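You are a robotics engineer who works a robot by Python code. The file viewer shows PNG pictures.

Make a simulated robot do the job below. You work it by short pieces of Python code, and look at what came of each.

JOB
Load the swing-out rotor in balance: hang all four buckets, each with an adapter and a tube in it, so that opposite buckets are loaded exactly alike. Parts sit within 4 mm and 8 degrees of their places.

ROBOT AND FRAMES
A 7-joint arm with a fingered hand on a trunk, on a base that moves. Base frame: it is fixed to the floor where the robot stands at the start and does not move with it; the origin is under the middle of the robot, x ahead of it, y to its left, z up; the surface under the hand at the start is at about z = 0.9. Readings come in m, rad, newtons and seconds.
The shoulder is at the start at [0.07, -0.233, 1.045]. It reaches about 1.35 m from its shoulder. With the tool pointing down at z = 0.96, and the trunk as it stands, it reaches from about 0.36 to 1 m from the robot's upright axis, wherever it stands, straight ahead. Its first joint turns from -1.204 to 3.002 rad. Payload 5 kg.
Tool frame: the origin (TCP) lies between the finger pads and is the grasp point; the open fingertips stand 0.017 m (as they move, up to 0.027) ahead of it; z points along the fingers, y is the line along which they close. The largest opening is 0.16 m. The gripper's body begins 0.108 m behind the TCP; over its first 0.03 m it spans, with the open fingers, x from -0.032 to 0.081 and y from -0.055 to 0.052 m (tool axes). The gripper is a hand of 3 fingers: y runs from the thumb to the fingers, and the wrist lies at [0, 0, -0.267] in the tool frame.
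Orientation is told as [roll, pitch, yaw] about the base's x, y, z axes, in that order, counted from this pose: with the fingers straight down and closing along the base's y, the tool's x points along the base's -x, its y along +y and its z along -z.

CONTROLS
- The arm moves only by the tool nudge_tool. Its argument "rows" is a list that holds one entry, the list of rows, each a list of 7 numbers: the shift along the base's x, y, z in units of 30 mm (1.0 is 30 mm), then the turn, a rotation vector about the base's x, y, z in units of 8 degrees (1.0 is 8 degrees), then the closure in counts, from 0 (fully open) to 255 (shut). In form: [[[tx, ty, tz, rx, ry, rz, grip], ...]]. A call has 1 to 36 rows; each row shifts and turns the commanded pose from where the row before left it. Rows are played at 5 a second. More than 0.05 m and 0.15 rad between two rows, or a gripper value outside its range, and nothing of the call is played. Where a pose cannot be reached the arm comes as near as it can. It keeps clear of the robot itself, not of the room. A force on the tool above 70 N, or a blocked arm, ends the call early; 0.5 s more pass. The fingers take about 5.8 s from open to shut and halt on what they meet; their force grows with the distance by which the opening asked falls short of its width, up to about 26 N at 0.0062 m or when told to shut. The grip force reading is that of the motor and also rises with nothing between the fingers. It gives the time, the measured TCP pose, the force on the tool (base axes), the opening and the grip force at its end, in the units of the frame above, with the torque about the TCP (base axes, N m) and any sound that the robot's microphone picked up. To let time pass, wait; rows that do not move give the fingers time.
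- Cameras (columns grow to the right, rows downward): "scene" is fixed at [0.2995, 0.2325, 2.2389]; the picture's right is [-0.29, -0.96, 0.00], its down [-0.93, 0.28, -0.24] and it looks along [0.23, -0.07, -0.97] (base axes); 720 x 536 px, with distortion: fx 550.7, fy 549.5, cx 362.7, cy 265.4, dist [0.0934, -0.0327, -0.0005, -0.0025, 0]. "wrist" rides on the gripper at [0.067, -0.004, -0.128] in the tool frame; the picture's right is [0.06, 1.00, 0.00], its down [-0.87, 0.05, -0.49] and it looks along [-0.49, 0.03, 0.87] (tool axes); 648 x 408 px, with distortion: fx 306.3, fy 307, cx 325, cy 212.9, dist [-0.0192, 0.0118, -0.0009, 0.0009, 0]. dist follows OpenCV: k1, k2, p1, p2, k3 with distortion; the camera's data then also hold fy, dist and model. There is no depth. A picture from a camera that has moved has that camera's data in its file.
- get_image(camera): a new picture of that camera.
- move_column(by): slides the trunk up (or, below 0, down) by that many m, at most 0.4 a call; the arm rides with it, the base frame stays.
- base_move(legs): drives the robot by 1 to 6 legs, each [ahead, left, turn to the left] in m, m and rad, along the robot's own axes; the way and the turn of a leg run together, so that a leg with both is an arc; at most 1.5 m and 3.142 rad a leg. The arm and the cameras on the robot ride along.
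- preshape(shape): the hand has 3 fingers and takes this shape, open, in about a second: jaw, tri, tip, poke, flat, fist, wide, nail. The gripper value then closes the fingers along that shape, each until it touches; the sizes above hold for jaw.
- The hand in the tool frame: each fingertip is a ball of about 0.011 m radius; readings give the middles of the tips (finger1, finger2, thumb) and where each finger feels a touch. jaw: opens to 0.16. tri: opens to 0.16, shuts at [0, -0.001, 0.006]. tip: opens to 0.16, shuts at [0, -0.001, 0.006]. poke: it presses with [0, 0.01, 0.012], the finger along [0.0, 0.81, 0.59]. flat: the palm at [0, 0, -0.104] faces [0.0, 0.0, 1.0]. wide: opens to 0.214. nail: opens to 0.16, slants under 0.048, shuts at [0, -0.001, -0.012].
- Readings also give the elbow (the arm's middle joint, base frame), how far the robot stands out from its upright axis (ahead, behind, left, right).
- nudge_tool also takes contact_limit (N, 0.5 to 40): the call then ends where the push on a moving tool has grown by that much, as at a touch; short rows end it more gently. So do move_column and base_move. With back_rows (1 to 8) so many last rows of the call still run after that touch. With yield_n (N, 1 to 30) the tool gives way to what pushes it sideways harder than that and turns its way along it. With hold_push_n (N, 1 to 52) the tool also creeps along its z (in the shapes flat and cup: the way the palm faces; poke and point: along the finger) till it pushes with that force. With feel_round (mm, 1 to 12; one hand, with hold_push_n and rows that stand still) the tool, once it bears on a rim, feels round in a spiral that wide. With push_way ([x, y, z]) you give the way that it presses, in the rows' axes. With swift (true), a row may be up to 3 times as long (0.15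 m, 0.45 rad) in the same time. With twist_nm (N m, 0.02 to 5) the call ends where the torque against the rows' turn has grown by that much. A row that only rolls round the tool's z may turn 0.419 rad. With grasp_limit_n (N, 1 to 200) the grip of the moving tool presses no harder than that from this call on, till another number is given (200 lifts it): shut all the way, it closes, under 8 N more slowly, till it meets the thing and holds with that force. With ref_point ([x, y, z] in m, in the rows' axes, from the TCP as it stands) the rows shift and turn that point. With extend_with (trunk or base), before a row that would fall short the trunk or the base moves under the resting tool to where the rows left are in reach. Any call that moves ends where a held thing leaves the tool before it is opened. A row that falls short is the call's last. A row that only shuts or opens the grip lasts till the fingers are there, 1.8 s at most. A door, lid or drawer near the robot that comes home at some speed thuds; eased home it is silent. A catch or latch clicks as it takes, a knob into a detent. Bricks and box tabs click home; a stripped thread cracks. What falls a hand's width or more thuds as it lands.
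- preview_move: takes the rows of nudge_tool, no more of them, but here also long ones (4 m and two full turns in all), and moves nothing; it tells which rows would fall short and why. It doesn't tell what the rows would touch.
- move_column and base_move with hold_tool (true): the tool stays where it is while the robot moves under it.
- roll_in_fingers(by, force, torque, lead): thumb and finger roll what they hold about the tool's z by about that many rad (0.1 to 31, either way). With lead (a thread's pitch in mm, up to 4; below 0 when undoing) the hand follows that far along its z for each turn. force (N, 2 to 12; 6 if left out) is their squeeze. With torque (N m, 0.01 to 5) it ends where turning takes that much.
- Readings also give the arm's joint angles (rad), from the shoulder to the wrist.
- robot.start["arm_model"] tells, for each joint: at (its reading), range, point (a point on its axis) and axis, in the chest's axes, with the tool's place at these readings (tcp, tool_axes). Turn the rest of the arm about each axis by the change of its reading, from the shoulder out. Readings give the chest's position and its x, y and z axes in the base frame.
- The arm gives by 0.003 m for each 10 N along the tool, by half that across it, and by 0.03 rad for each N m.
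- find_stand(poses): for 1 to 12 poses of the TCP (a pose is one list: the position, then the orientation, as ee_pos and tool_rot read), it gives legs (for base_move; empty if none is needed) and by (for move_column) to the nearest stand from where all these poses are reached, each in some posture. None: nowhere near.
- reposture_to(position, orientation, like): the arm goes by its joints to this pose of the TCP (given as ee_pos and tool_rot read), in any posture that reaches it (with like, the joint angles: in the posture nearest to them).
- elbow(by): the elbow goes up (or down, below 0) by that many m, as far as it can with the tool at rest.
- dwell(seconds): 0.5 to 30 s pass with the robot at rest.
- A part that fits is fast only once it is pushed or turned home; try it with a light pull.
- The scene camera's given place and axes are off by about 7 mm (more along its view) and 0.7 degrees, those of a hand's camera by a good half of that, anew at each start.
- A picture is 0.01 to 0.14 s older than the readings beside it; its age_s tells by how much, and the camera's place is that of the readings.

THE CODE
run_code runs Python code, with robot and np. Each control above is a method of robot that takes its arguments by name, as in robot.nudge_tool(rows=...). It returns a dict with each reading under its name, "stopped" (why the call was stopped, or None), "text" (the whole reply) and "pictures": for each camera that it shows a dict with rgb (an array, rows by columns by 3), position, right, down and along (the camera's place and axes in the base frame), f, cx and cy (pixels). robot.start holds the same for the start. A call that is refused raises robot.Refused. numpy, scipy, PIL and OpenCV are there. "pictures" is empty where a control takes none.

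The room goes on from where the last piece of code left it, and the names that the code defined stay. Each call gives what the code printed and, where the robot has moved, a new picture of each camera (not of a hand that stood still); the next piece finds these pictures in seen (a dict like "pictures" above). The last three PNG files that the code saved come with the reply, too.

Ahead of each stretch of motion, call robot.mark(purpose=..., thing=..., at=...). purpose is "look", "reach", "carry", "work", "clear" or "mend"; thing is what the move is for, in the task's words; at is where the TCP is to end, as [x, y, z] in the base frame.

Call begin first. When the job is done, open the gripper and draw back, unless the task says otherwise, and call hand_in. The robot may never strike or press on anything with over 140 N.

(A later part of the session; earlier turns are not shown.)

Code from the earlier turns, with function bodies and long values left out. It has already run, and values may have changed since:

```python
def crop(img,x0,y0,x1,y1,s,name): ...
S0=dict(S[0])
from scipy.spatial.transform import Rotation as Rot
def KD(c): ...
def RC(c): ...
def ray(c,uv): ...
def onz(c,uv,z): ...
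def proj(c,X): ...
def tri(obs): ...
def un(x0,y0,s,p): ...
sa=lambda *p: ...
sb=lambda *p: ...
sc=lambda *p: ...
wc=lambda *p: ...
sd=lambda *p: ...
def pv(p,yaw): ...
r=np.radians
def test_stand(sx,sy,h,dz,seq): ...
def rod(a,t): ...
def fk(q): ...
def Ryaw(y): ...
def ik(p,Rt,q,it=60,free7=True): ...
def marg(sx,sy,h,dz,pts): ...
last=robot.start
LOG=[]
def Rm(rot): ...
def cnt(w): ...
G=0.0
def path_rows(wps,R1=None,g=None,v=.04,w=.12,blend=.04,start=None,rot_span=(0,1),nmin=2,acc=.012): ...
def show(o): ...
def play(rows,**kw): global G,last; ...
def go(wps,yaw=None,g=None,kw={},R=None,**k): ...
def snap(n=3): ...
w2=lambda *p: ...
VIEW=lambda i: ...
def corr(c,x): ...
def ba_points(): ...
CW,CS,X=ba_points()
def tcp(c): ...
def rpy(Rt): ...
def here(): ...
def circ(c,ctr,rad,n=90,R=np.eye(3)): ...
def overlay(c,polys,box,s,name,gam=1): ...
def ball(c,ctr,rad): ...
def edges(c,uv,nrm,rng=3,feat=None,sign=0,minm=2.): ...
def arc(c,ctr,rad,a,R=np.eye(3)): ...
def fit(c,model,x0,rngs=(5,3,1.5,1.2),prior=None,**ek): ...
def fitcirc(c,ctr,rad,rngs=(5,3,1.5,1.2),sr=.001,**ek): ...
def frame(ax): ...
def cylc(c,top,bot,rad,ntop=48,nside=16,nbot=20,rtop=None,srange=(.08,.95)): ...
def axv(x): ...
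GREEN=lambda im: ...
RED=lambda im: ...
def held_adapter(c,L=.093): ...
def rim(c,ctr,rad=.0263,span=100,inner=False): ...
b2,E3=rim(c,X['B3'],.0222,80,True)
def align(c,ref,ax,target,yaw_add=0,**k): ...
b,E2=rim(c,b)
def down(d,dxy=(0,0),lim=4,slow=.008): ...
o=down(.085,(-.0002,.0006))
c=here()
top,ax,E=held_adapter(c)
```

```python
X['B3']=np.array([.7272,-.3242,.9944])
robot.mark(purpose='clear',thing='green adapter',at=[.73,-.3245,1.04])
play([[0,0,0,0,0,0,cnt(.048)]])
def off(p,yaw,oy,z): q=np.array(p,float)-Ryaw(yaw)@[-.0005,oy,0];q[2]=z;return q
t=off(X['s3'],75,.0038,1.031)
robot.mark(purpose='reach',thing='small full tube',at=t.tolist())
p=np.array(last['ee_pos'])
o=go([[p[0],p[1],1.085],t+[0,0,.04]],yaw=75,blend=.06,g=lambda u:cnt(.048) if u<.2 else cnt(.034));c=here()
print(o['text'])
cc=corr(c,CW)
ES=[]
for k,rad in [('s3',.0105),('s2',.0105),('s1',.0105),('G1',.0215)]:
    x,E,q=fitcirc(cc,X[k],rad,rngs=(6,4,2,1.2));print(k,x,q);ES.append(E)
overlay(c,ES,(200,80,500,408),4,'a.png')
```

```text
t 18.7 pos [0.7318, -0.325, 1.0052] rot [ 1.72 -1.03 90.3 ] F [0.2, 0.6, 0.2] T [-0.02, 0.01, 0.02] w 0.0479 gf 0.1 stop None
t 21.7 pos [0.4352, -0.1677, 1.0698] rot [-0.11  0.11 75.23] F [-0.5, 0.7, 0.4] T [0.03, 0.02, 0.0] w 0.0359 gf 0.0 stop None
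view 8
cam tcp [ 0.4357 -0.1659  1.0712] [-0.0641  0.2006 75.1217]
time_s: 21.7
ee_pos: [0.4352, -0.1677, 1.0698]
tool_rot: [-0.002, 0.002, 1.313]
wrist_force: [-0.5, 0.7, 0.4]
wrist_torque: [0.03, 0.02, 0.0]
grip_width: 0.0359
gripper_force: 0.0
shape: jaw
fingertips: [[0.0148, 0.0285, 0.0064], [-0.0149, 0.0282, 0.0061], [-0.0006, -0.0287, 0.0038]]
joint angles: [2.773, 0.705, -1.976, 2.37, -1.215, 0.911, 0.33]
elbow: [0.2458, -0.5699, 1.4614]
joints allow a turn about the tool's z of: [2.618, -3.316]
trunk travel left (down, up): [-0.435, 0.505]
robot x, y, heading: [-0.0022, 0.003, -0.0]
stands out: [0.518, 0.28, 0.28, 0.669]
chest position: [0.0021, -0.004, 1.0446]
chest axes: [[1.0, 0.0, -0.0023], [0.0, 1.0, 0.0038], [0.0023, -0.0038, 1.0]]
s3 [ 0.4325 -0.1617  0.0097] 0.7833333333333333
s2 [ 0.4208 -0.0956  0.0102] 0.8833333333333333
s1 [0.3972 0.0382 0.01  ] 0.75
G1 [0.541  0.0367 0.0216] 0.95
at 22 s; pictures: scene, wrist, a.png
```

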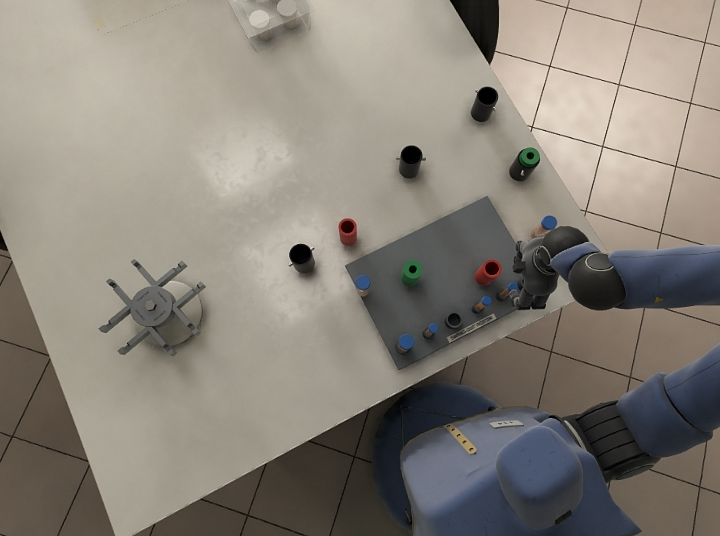

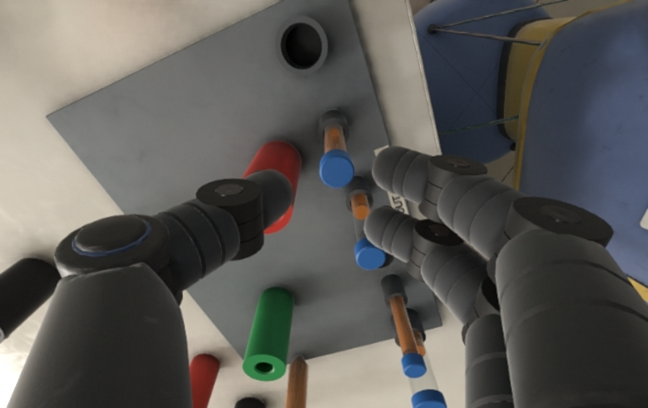

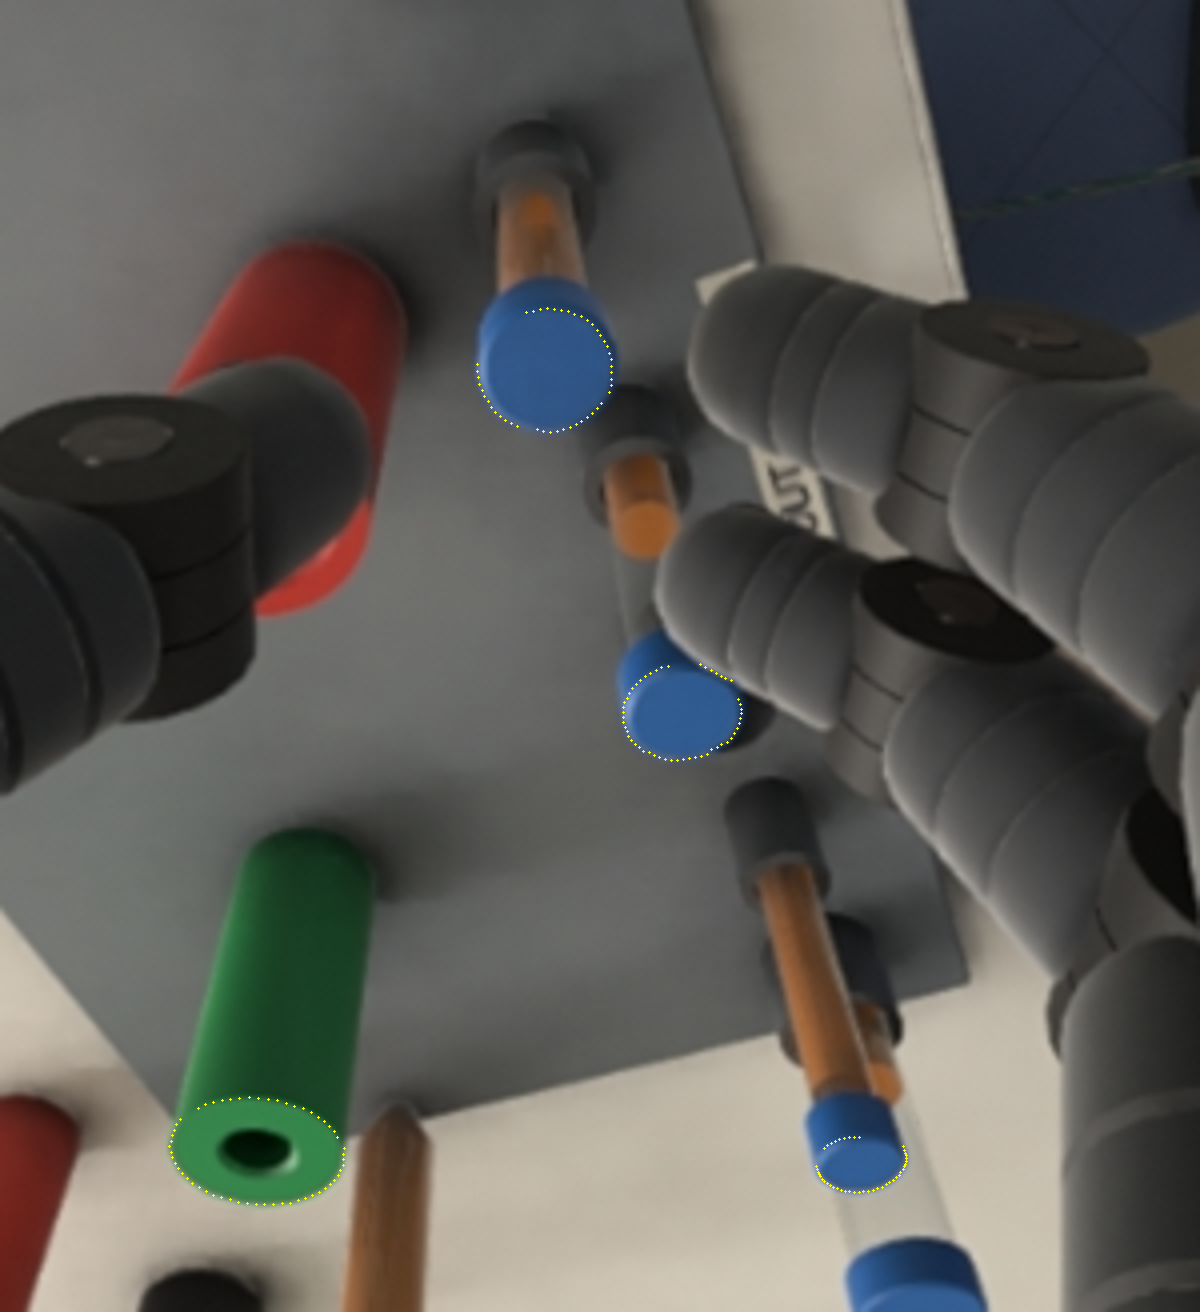

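```python
BLUE=lambda im:(im[...,2]-im[...,0])
def capfit(c,t,rad,h=None,rngs=(4,2,1.5,1.2)):
    cc=corr(c,CW)
    def m(x):
        top=np.array([x[0],x[1],t[2]]);d=cc['position']-top;ph=np.arctan2(d[1],d[0]);dl=np.arccos(min(.999,rad/np.hypot(d[0],d[1])))
        u,n=arc(cc,top,x[2],ph+np.linspace(dl,2*np.pi-dl,36));u2,n2=cylc(cc,top,top-[0,0,h or x[3]],x[2],0,4,24)
        return np.r_[u,u2],np.r_[n,n2]
    return fit(cc,m,[t[0],t[1],rad]+([] if h else [.012]),rngs=rngs,feat=BLUE,sign=-1)
for v,k,t0_ in [(8,'s1',[.3972,.0382,1.033]),(8,'s2',[.4208,-.0956,1.033]),(8,'s3',[.4325,-.1617,1.033]),(1,'s3',X['s3']),(1,'s2',X['s2'])]:
    x,E,q=capfit(LOG[v],t0_,.0102);print(v,k,x,q)
for v in (5,6):
    x,E,q=capfit(LOG[v],X['L2'],.0165);print(v,'L2',x,q)
x,E,q=capfit(c,[.4325,-.1617,1.033],.0102)
t=off([x[0],x[1],0],75,.0038,1.0325)
o=go([t],yaw=75,start=tcp(c),v=.015,acc=.007);c=here()
p,R=tcp(c);x,E,q=capfit(c,[x[0],x[1],1.033],.0102,rngs=(6,4,2,1.2));print(x,q,R.T@([x[0],x[1],1.033]-p))
overlay(c,[E],(220,70,450,280),5,'a.png')
```

```text
8 s1 [0.3975 0.0379 0.0097 0.0116] 1.0
8 s2 [ 0.4206 -0.0959  0.0101  0.0108] 0.7794117647058824
8 s3 [ 0.4323 -0.1622  0.0101  0.0114] 0.9264705882352942
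1 s3 [ 0.4326 -0.1625  0.01    0.0109] 0.9852941176470589
1 s2 [ 0.4209 -0.0962  0.0099  0.0109] 1.0
5 L2 [ 0.5525 -0.2991  0.0161  0.0128] 0.75
6 L2 [ 0.5554 -0.3005  0.0162  0.012 ] 0.5882352941176471
t 23.3 pos [0.4348, -0.1637, 1.0335] rot [ 0.23 -0.23 74.77] F [0.1, -0.4, -0.4] T [0.04, 0.02, -0.01] w 0.0359 gf 0.0 stop None
view 9
cam tcp [ 0.4359 -0.1625  1.0338] [ 0.1289 -0.2827 74.652 ]
[ 0.4325 -0.1621  0.0099  0.0119] 0.9117647058823529 [0.0005 0.0033 0.0008]
at 23 s; pictures: scene, wrist, a.png
```

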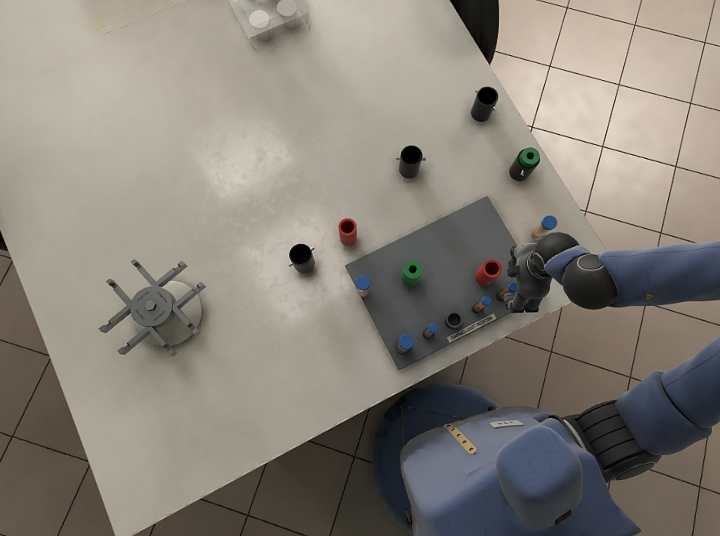

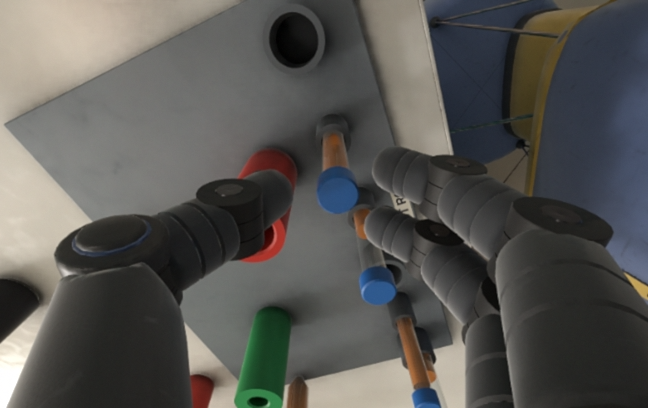

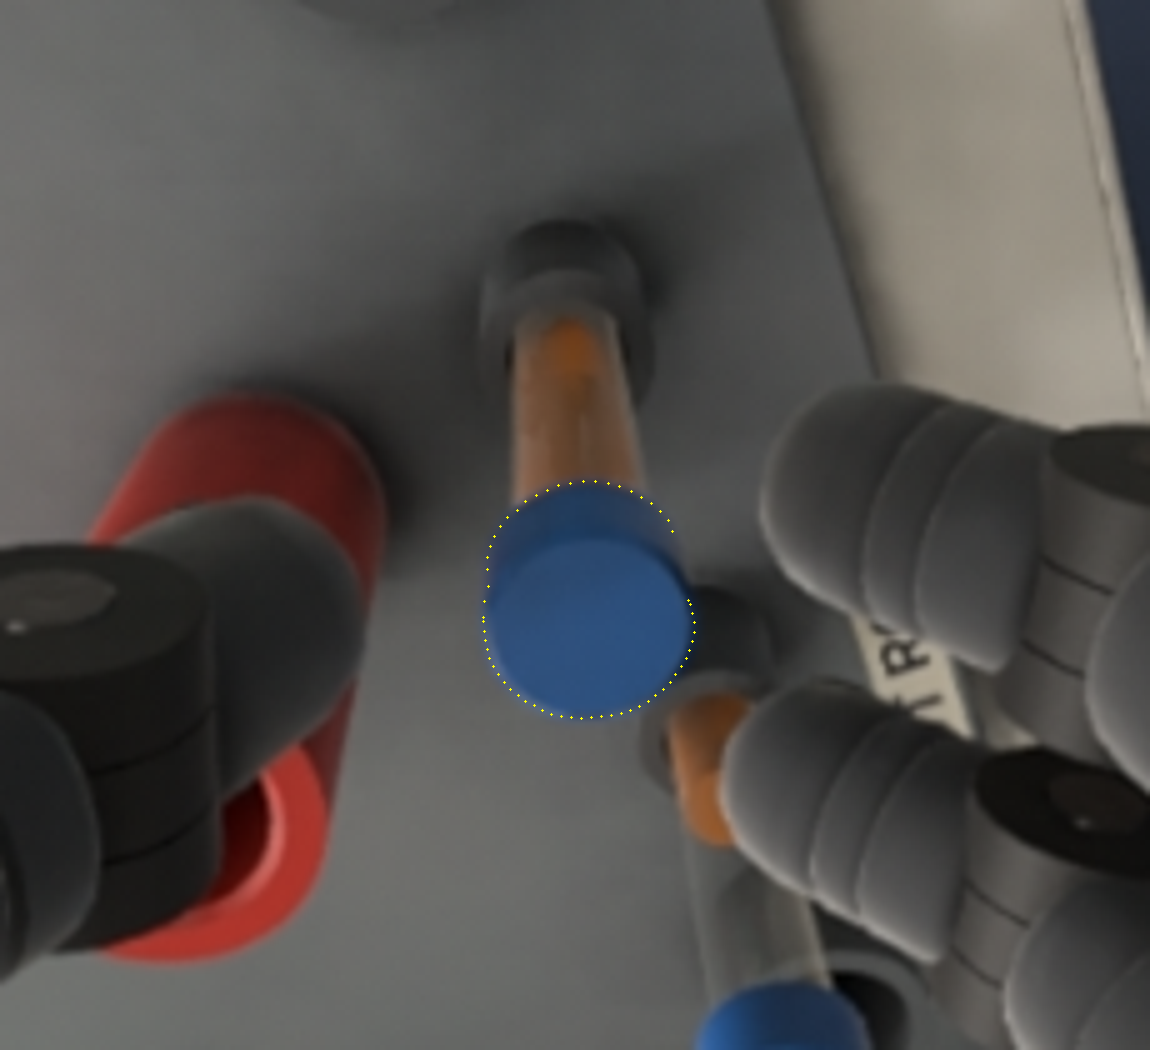

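```python
def close(lim,shift=(0,0,0)):
    o=play([[*map(float,np.array(shift)/.03),0,0,0,255],[0,0,0,0,0,0,255]],grasp_limit_n=lim);print(o['fingertips'],o.get('touch'),o.get('mean force'));return o
o=close(8,R@[.0008,0,.001]);c=here()
crop(c['rgb'],220,70,450,280,5,'a.png')
```

```text
t 24.2 pos [0.4351, -0.163, 1.0323] rot [ 0.23 -0.23 74.77] F [0.4, 0.4, -0.7] T [0.01, 0.04, -0.02] w 0.0202 gf 0.0 stop None
[[0.0151, 0.018, 0.0061], [-0.0145, 0.0215, 0.0063], [0.0003, -0.0221, 0.0041]] None None
view 10
cam tcp [ 0.4352 -0.1636  1.0316] [ 0.1676 -0.328  74.6315]
at 24 s; pictures: scene, wrist, a.png
```

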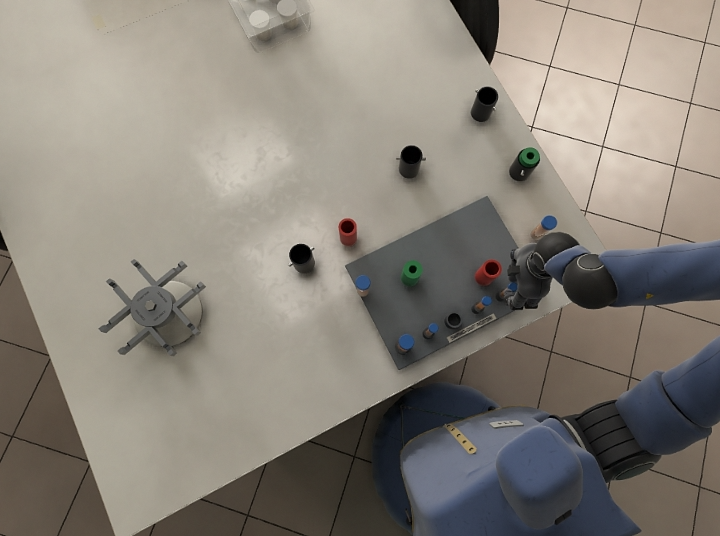

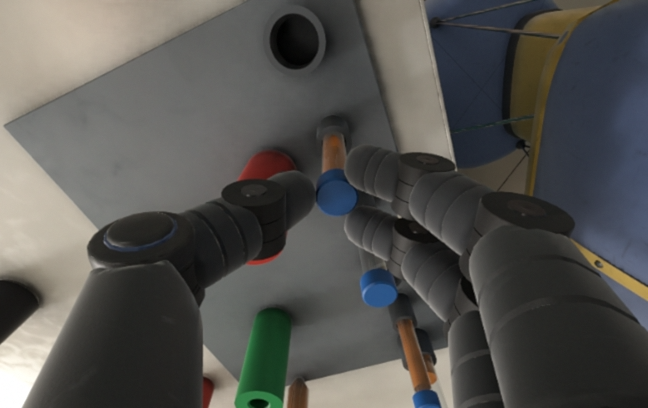

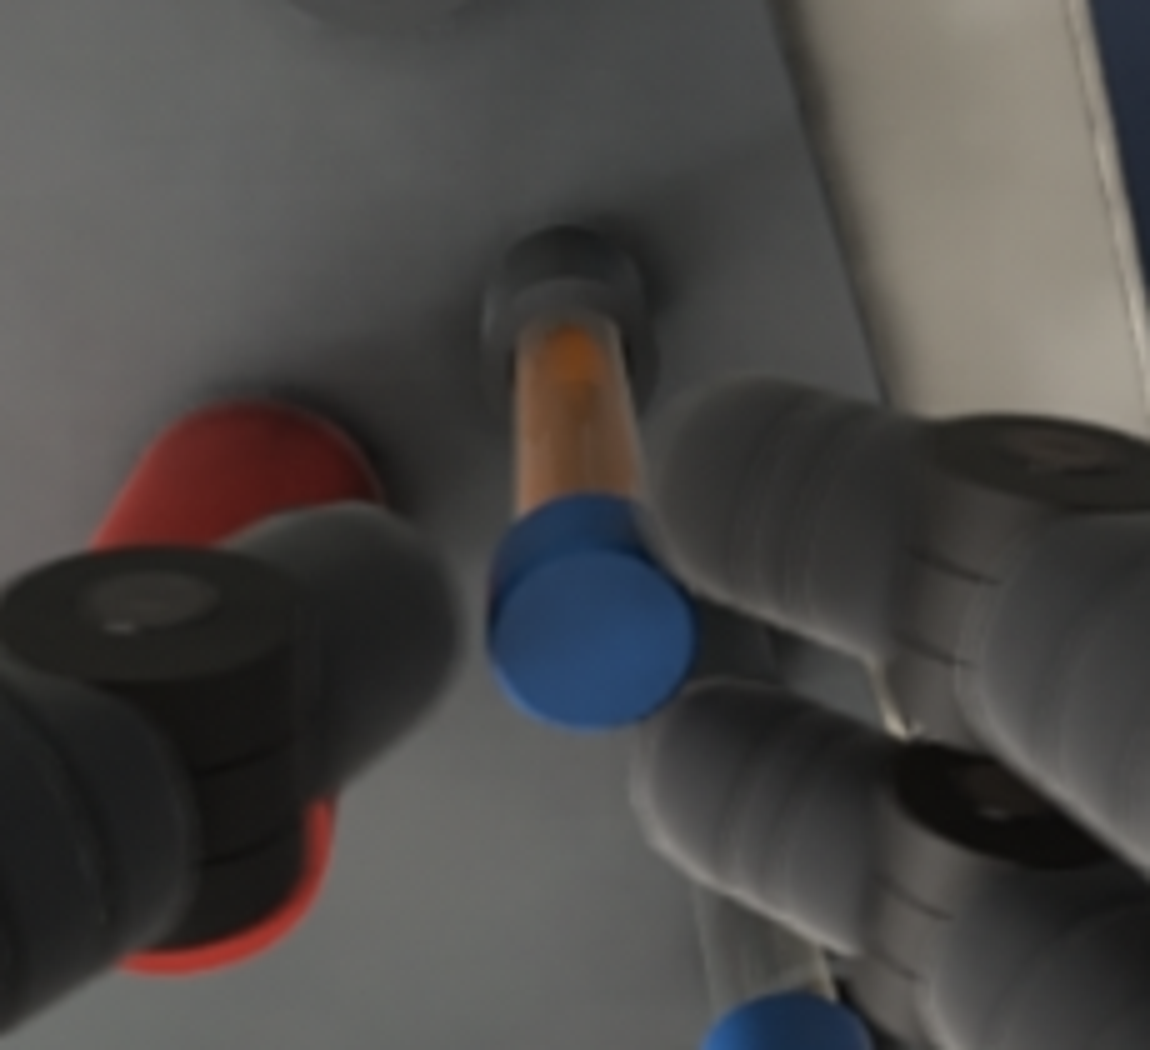

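```python
o=play([[0,0,0,0,0,0,255]]*2);print(o['fingertips'],o.get('touch'),o.get('mean force'));c=here()
crop(c['rgb'],220,70,450,280,5,'a.png')
```

```text
t 25.3 pos [0.4351, -0.163, 1.0322] rot [ 0.23 -0.23 74.77] F [0.2, -0.2, 0.0] T [0.01, 0.0, 0.03] w 0.0091 gf 8.4 stop None
[[0.0146, 0.0124, 0.006], [-0.0157, 0.0154, 0.0061], [0.0003, -0.0163, 0.0049]] [[0.0083, 0.0079, 0.0066], [-0.0076, 0.011, 0.0056], [-0.0015, -0.007, 0.0066]] [-0.04, -0.06, 0.19]
view 11
cam tcp [ 0.4353 -0.1636  1.0315] [ 0.1652 -0.3287 74.6302]
at 25 s; pictures: scene, wrist, a.png
```

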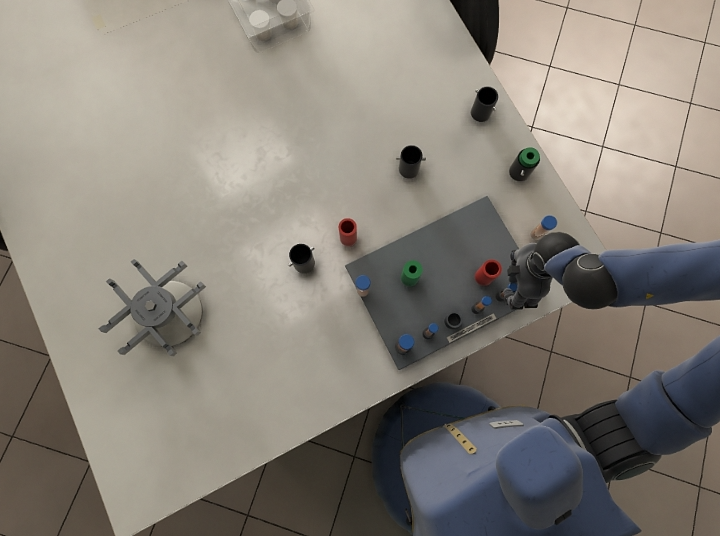

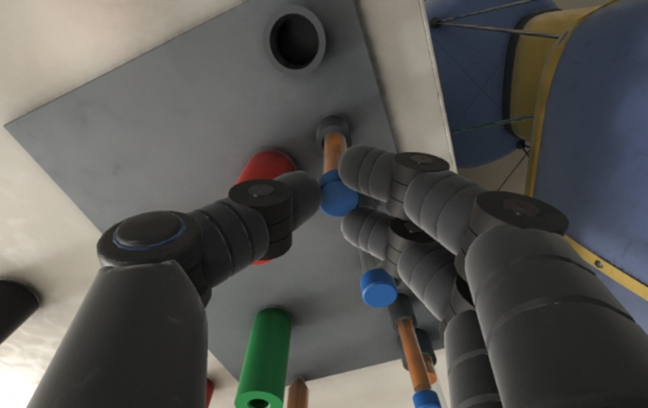

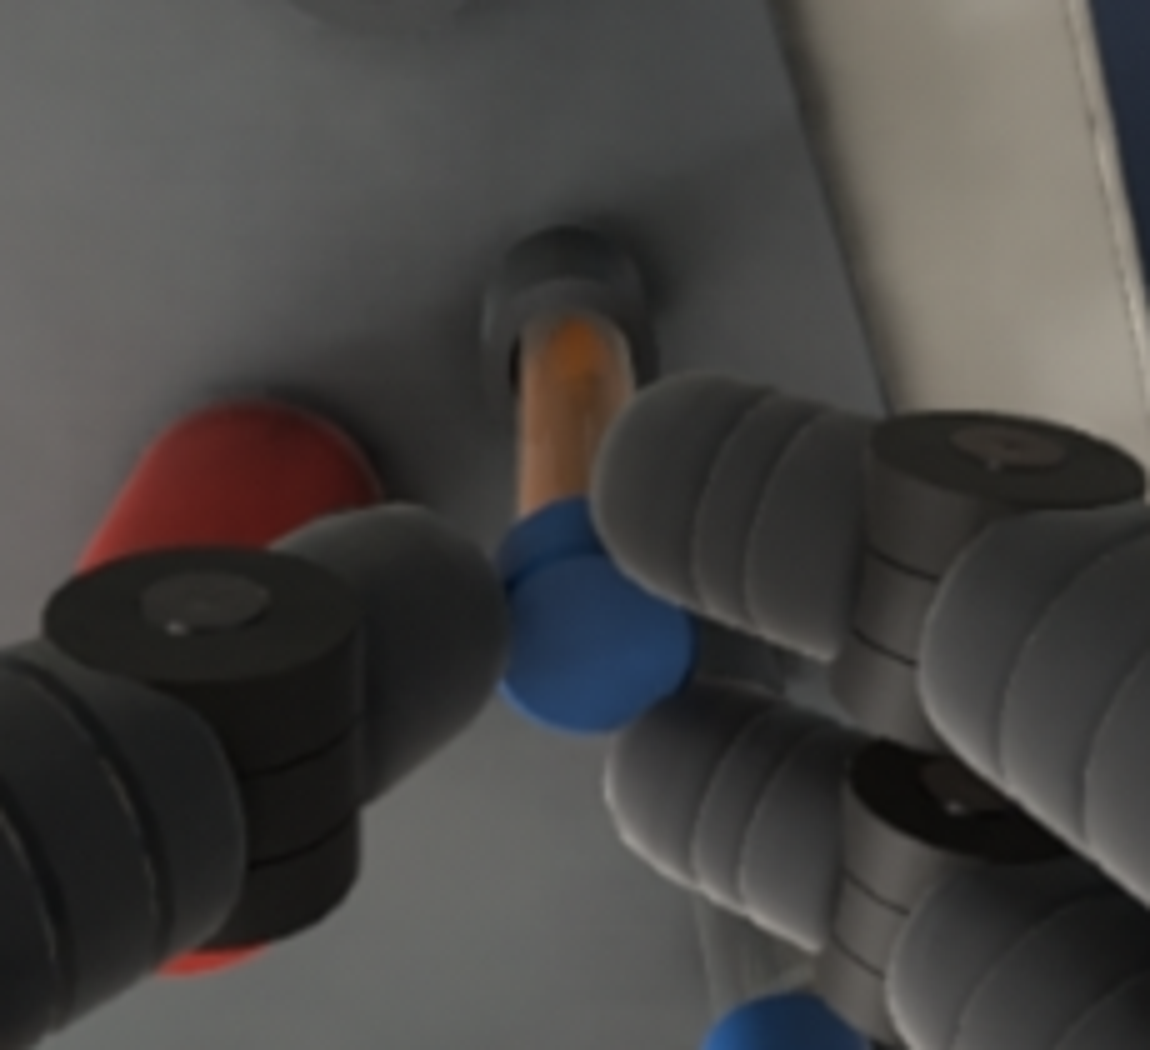

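```python
def close(lim,shift=(0,0,0)):
    o=play([[*map(float,np.array(shift)/.03),0,0,0,255]]+[[0,0,0,0,0,0,255]]*5,grasp_limit_n=lim);print(o['fingertips'],o.get('touch'),o.get('mean force'));return o
t=off(X['B3'],85,.0035,1.03)
robot.mark(purpose='carry',thing='small full tube',at=t.tolist())
p=np.array(last['ee_pos'])
o=go([[p[0],p[1],1.155],[t[0],t[1],1.143]],yaw=85,blend=.07);c=here()
print(o['fingertips'],o.get('touch'))
overlay(c,[],(280,70,400,230),8,'a.png',gam=.8)
```

```text
t 28.5 pos [0.73, -0.3246, 1.1403] rot [-0.23 -0.06 85.08] F [1.3, 0.0, -0.1] T [0.02, -0.03, 0.01] w 0.0095 gf 7.9 stop None
view 12
cam tcp [ 0.7301 -0.3255  1.1416] [-0.1475 -0.2016 85.1107]
[[0.0146, 0.0124, 0.006], [-0.0157, 0.0154, 0.0061], [0.0003, -0.0163, 0.0049]] [[0.0076, 0.0081, 0.0053], [-0.008, 0.0107, 0.0065], [-0.0007, -0.0076, 0.0072]]
at 28 s; pictures: scene, wrist, a.png
```

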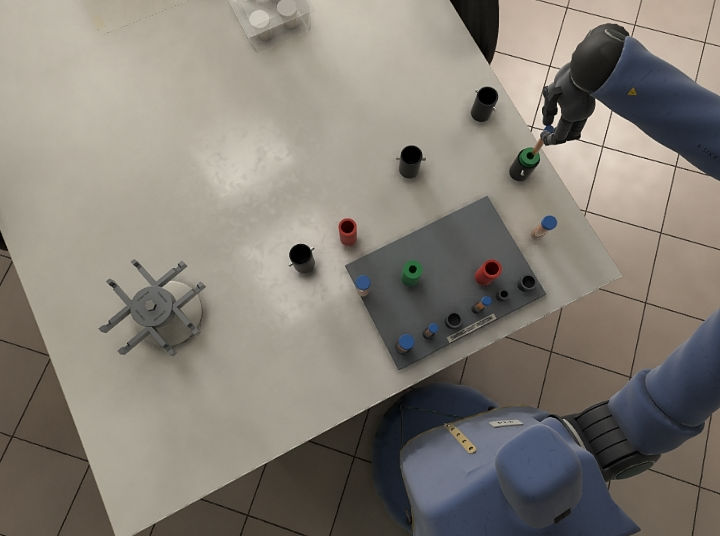

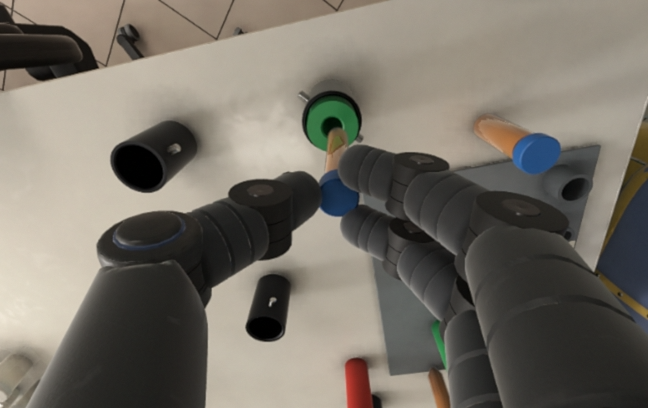

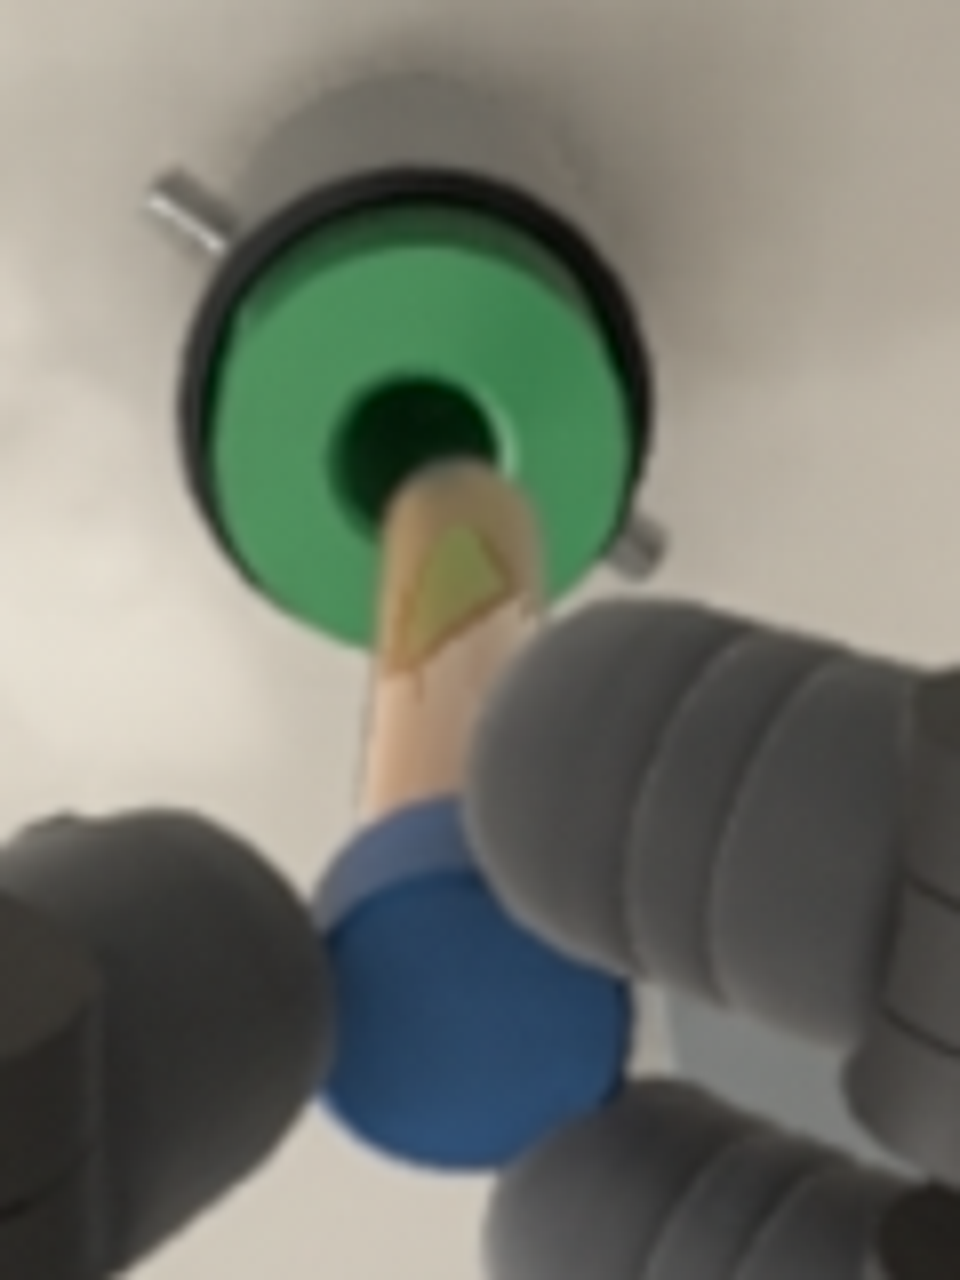

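```python
def adtop(c,ctr,feat=None):
    cc=corr(c,CW);x,E,q=fitcirc(cc,[ctr[0],ctr[1],1.009],.0214,rngs=(3,2,1.5,1.2),feat=feat,sign=-1 if feat else 0);print('adapter',x,round(q,2));return np.array([x[0],x[1],1.009]),E
cc=corr(c,CW);p,R=tcp(c)
h,E=adtop(c,X['B3'],GREEN);b,E2=rim(c,X['B3'])
z8=lambda *p:un(280,70,8,p)
print('hole',onz(cc,z8(422,457),1.009))
top=onz(cc,z8(465,1020),p[2]+.001)
for L in (.09,.095,.1,.105):
    e=onz(cc,z8(463,533),top[2]-L);print(top,e,np.degrees((top-e)[:2]/L))
s=robot.get_image(camera='scene')['pictures']['scene'];sc_=corr(s,CS)
e=onz(cc,z8(463,533),top[2]-.1)
overlay(s,[proj(sc_,np.linspace(top,top+(e-top)*1.15,12)),circ(sc_,h,.0214,30)],(505,115,570,185),14,'a.png')
c8=corr(LOG[8],CW)
L1=onz(corr(S0,CS),sa(165,511),1.032);print(L1)
overlay(c8,[proj(c8,[[L1[0],L1[1],z] for z in np.arange(.918,1.0,.01)])],(270,345,330,408),14,'b.png')
c7=corr(LOG[7],CW)
overlay(c7,[proj(c7,[[.554,-.299,z] for z in np.arange(.911,1.0,.01)])],(510,150,648,290),7,'c.png')
```

```text
adapter [ 0.7269 -0.324   0.0218] 0.75
rim [ 0.7273 -0.3247  0.0265] 1.0
hole [ 0.7267 -0.3243  1.009 ]
[ 0.7266 -0.3256  1.1426] [ 0.7238 -0.3285  1.0526] [1.7999 1.8507]
[ 0.7266 -0.3256  1.1426] [ 0.7237 -0.3271  1.0476] [1.8007 0.8923]
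[ 0.7266 -0.3256  1.1426] [ 0.7235 -0.3257  1.0426] [1.8014 0.0297]
[ 0.7266 -0.3256  1.1426] [ 0.7233 -0.3243  1.0376] [ 1.802  -0.7507]
[0.5411 0.152  1.032 ]
at 28 s; pictures: a.png, b.png, c.png
```

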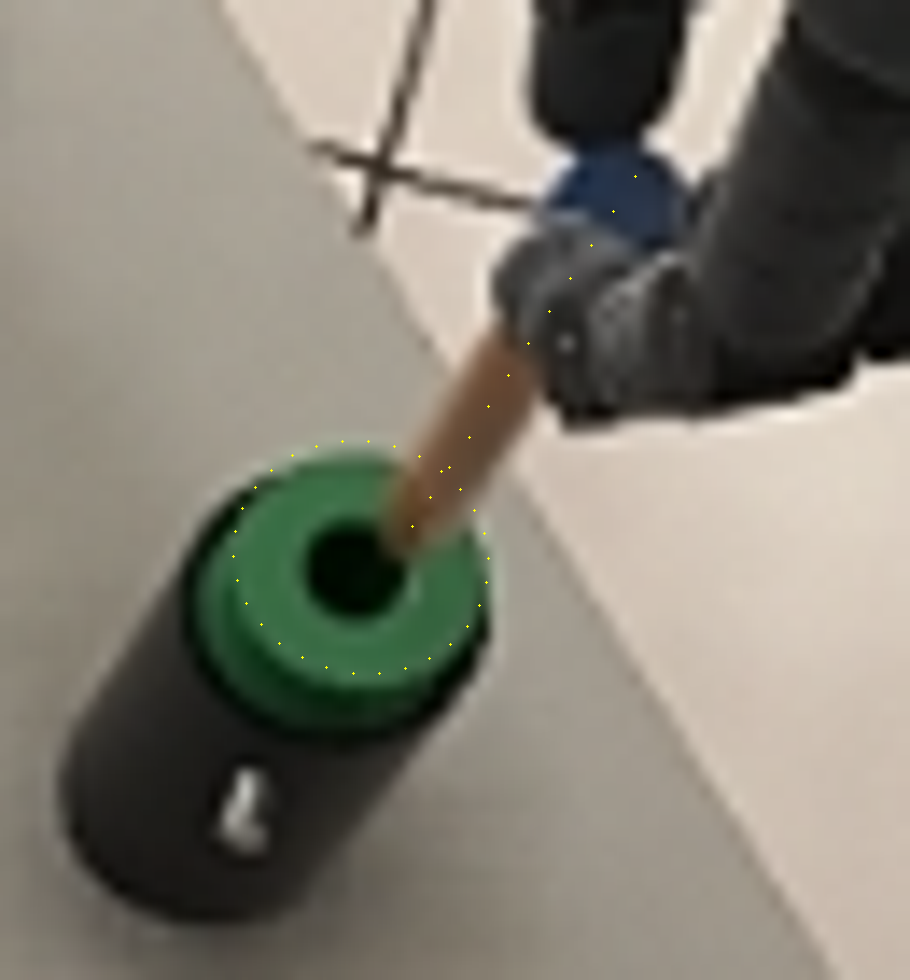

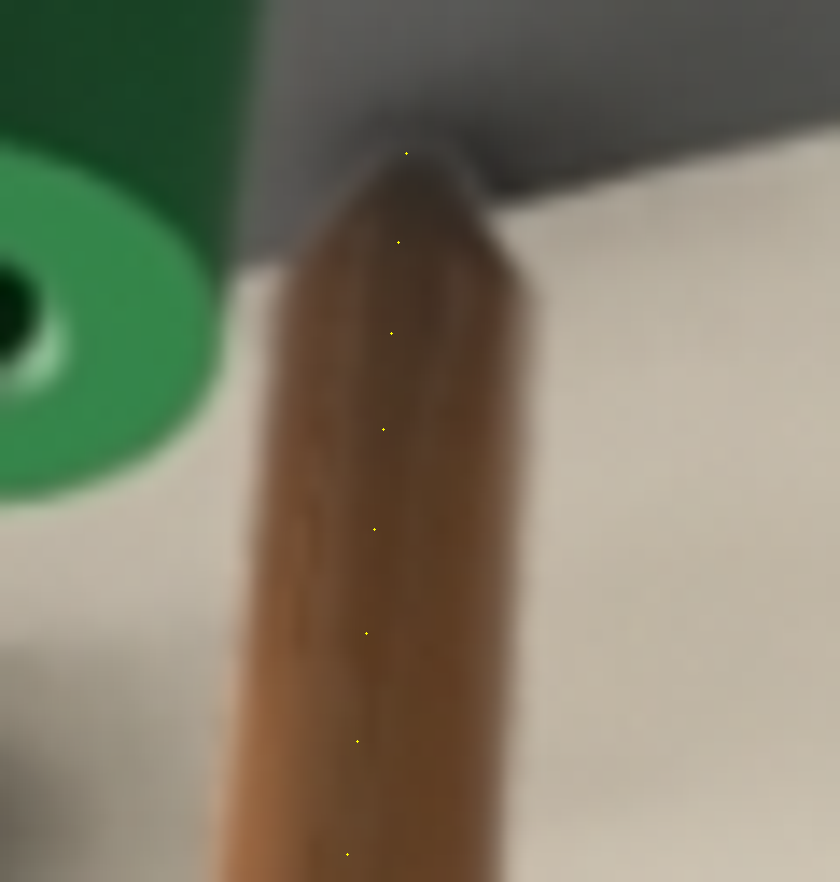

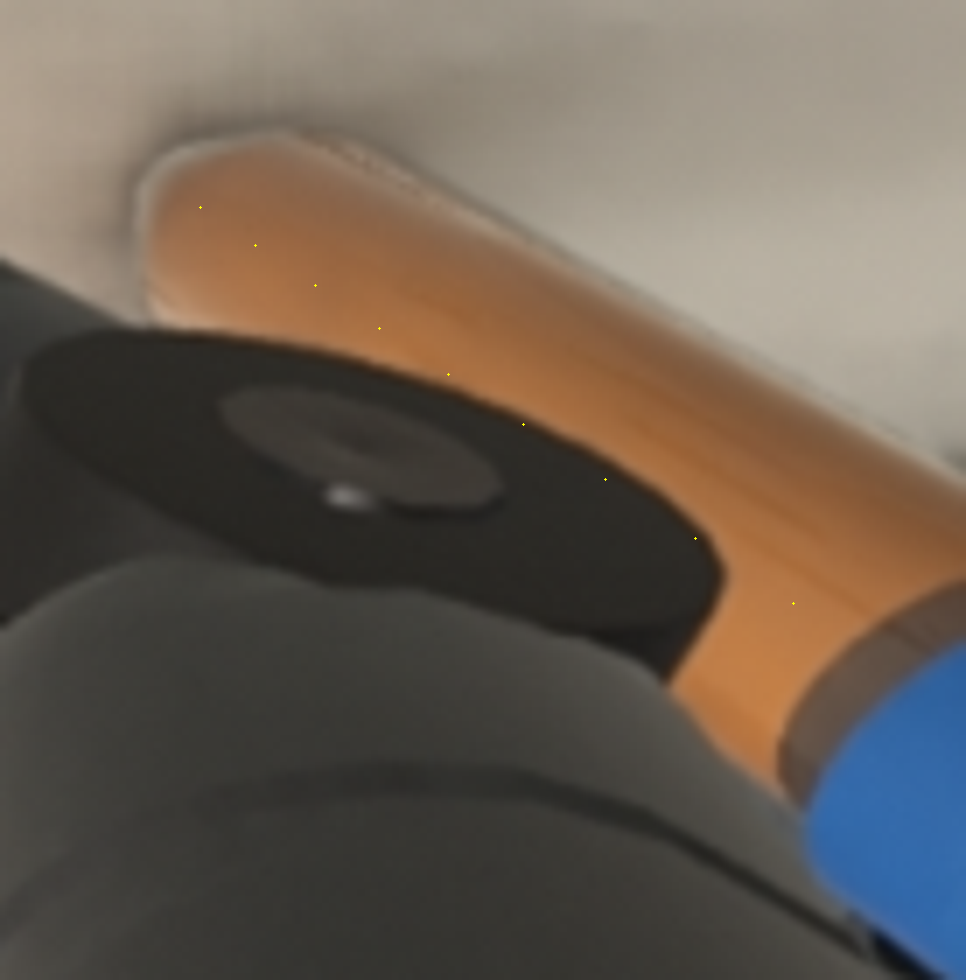

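```python
ax=(top-e)/np.linalg.norm(top-e);h=np.array([.7269,-.3243,1.009])
o=align(c,top,ax,h+[0,0,.115],v=.012,acc=.006);c=here()
h,E=adtop(c,h,GREEN);cc=corr(c,CW);p,R=tcp(c)
top=onz(cc,z8(465,1020),p[2]+.001);e=onz(cc,z8(463,533),top[2]-.1);print(top,e)
overlay(c,[E],(280,70,400,230),6,'a.png',gam=.8)
```

```text
t 29.5 pos [0.7315, -0.3237, 1.1237] rot [-2.01 -0.11 85.14] F [0.2, 0.3, -0.2] T [0.0, -0.01, -0.01] w 0.0095 gf 7.9 stop None
view 13
cam tcp [ 0.7321 -0.3239  1.1227] [-2.0035 -0.2156 85.2096]
adapter [ 0.7271 -0.3239  0.0218] 0.62
[ 0.7286 -0.324   1.1237] [ 0.7287 -0.3243  1.0237]
at 29 s; pictures: scene, wrist, a.png
```

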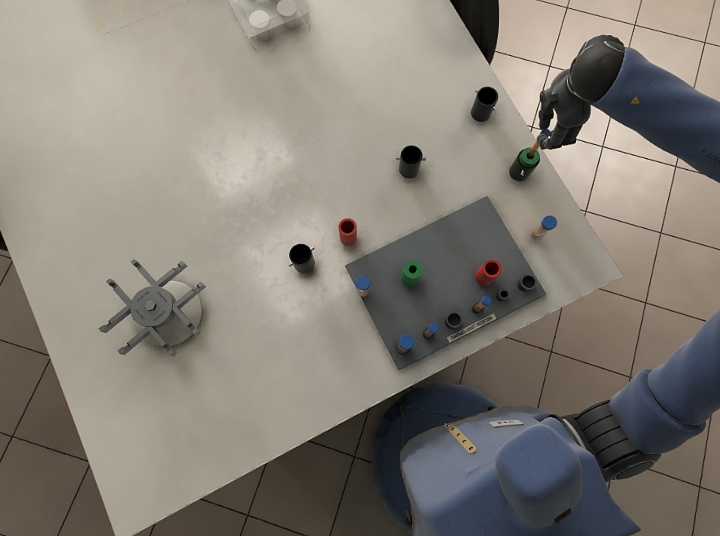

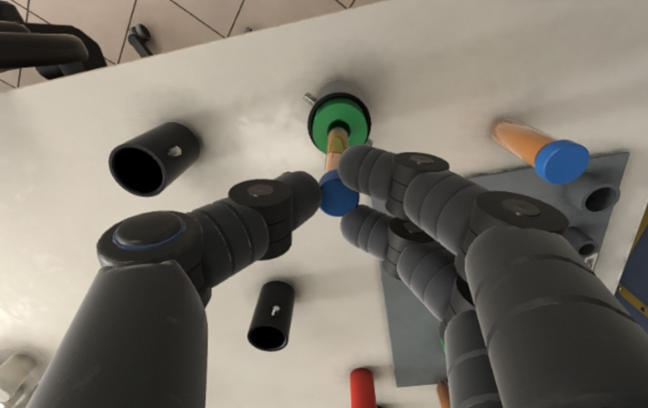

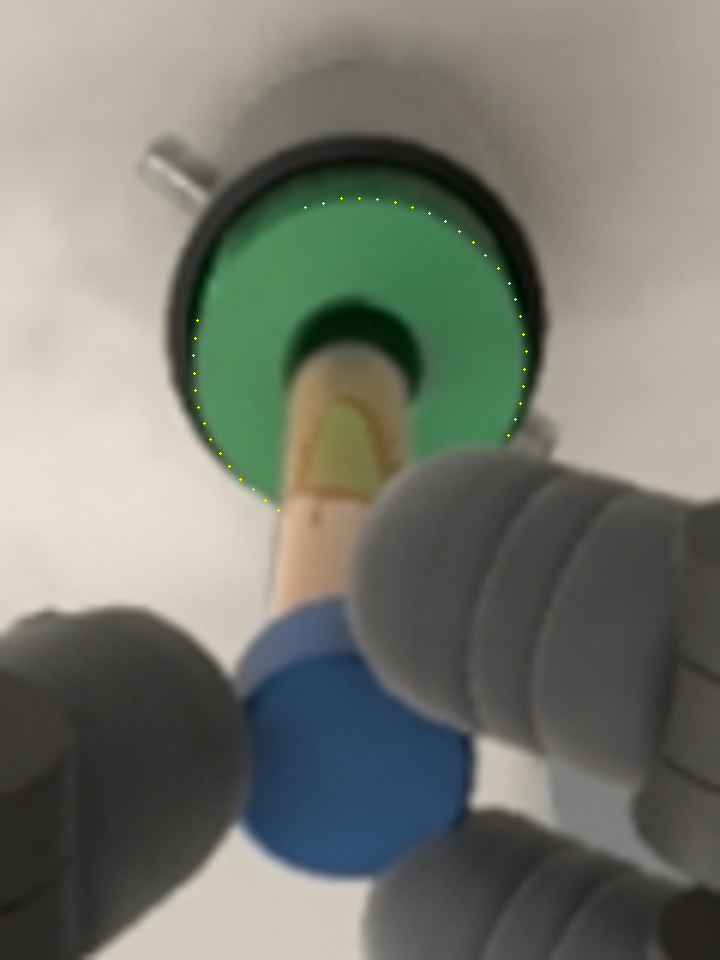

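```python
o=down(.098,(-.0014,.0002),lim=2.5,slow=.02);c=here();print(o['fingertips'],o.get('touch'))
overlay(c,[],(240,70,430,260),5,'a.png',gam=.7)
```

```text
t 34.3 pos [0.7288, -0.3246, 1.04] rot [-1.95 -0.23 85.14] F [-0.2, 0.1, -0.3] T [-0.03, -0.01, -0.01] w 0.0089 gf 8.2 stop stopped in row 22: the force on the tool changed by as much as was asked; the commanded pose now lies on the row's line, as far along as the tool got
view 14
cam tcp [ 0.7299 -0.3234  1.0405] [-2.0028 -0.2902 85.1391]
[[0.0146, 0.0124, 0.006], [-0.0157, 0.0154, 0.0061], [-0.0001, -0.016, 0.0038]] [[0.0084, 0.0083, 0.0053], [-0.0098, 0.0111, 0.006], [-0.0009, -0.007, 0.007]]
at 34 s; pictures: scene, wrist, a.png
```

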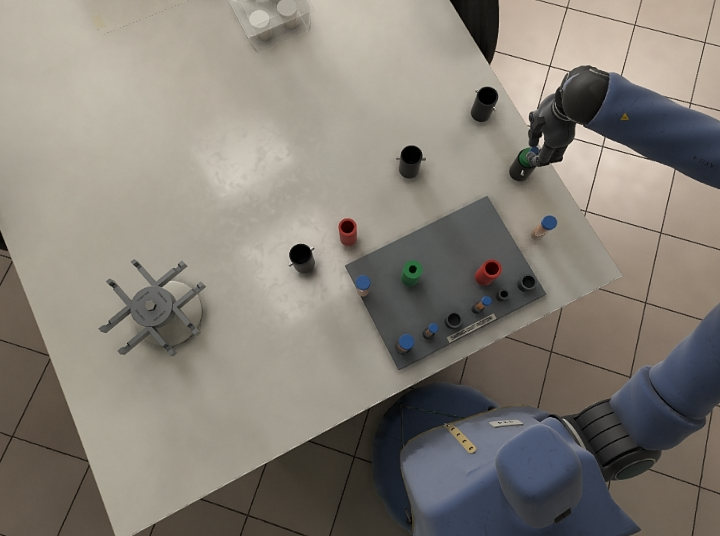

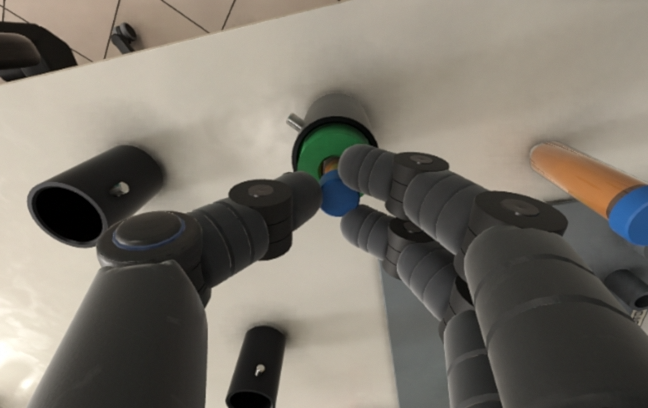

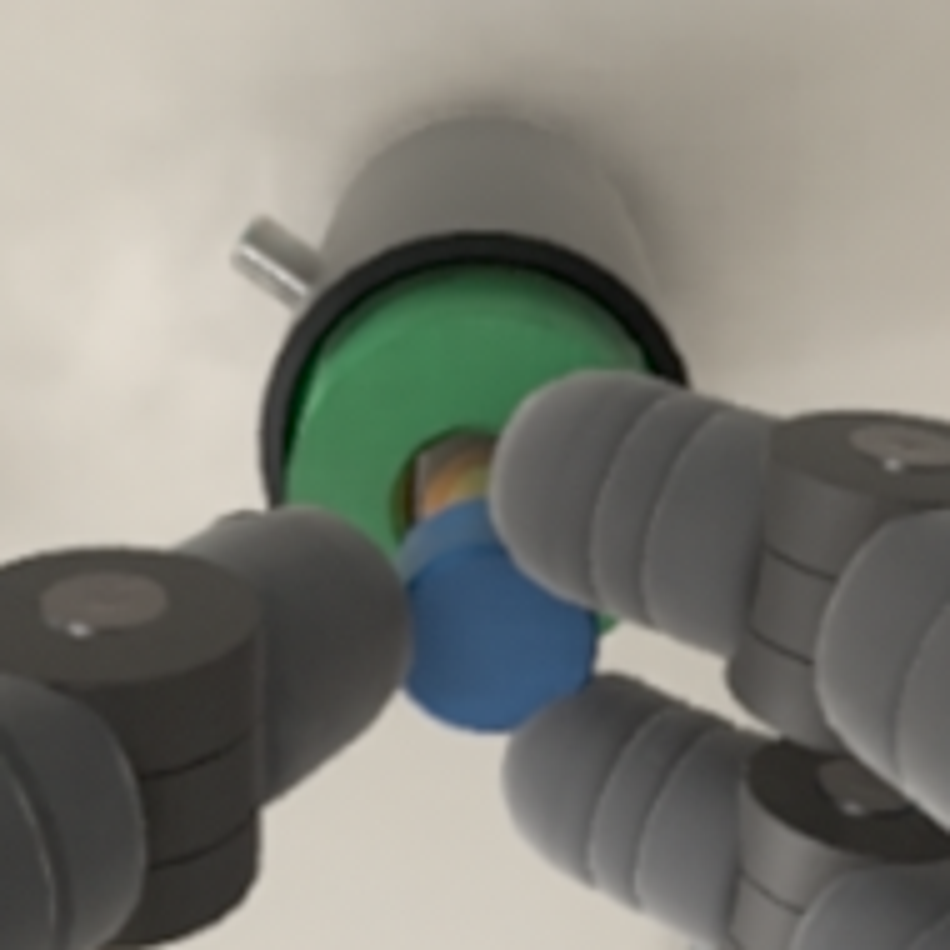

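```python
robot.mark(purpose='clear',thing='small full tube',at=[.729,-.3245,1.07])
play([[0,0,0,0,0,0,cnt(.028)]])
X['G1']=np.array([.5415,.035,1.0123])
t=off(X['G1'],85,.003,1.0095)
robot.mark(purpose='reach',thing='second green adapter',at=t.tolist())
p=np.array(last['ee_pos'])
o=go([[p[0],p[1],1.10],t+[0,0,.05]],yaw=85,blend=.045,g=cnt(.058));c=here()
cc=corr(c,CW);x,E,q=fitcirc(cc,X['G1'],.0214,rngs=(6,4,2,1.2));print(x,q)
overlay(c,[E],(0,0,648,408),2,'a.png')
```

```text
t 35.5 pos [0.7288, -0.3244, 1.0401] rot [-2.06 -0.23 85.26] F [0.5, 0.6, -0.3] T [0.05, -0.02, -0.02] w 0.0277 gf 0.1 stop None
t 39.2 pos [0.544, 0.0339, 1.0602] rot [ 0.17  0.06 84.97] F [0.0, -0.2, -0.3] T [0.01, 0.04, -0.01] w 0.0576 gf 0.0 stop None
view 15
cam tcp [0.5454 0.0347 1.0606] [ 0.0823  0.0227 85.0831]
[0.5495 0.0397 0.0214] 0.08333333333333333
at 39 s; pictures: scene, wrist, a.png
```

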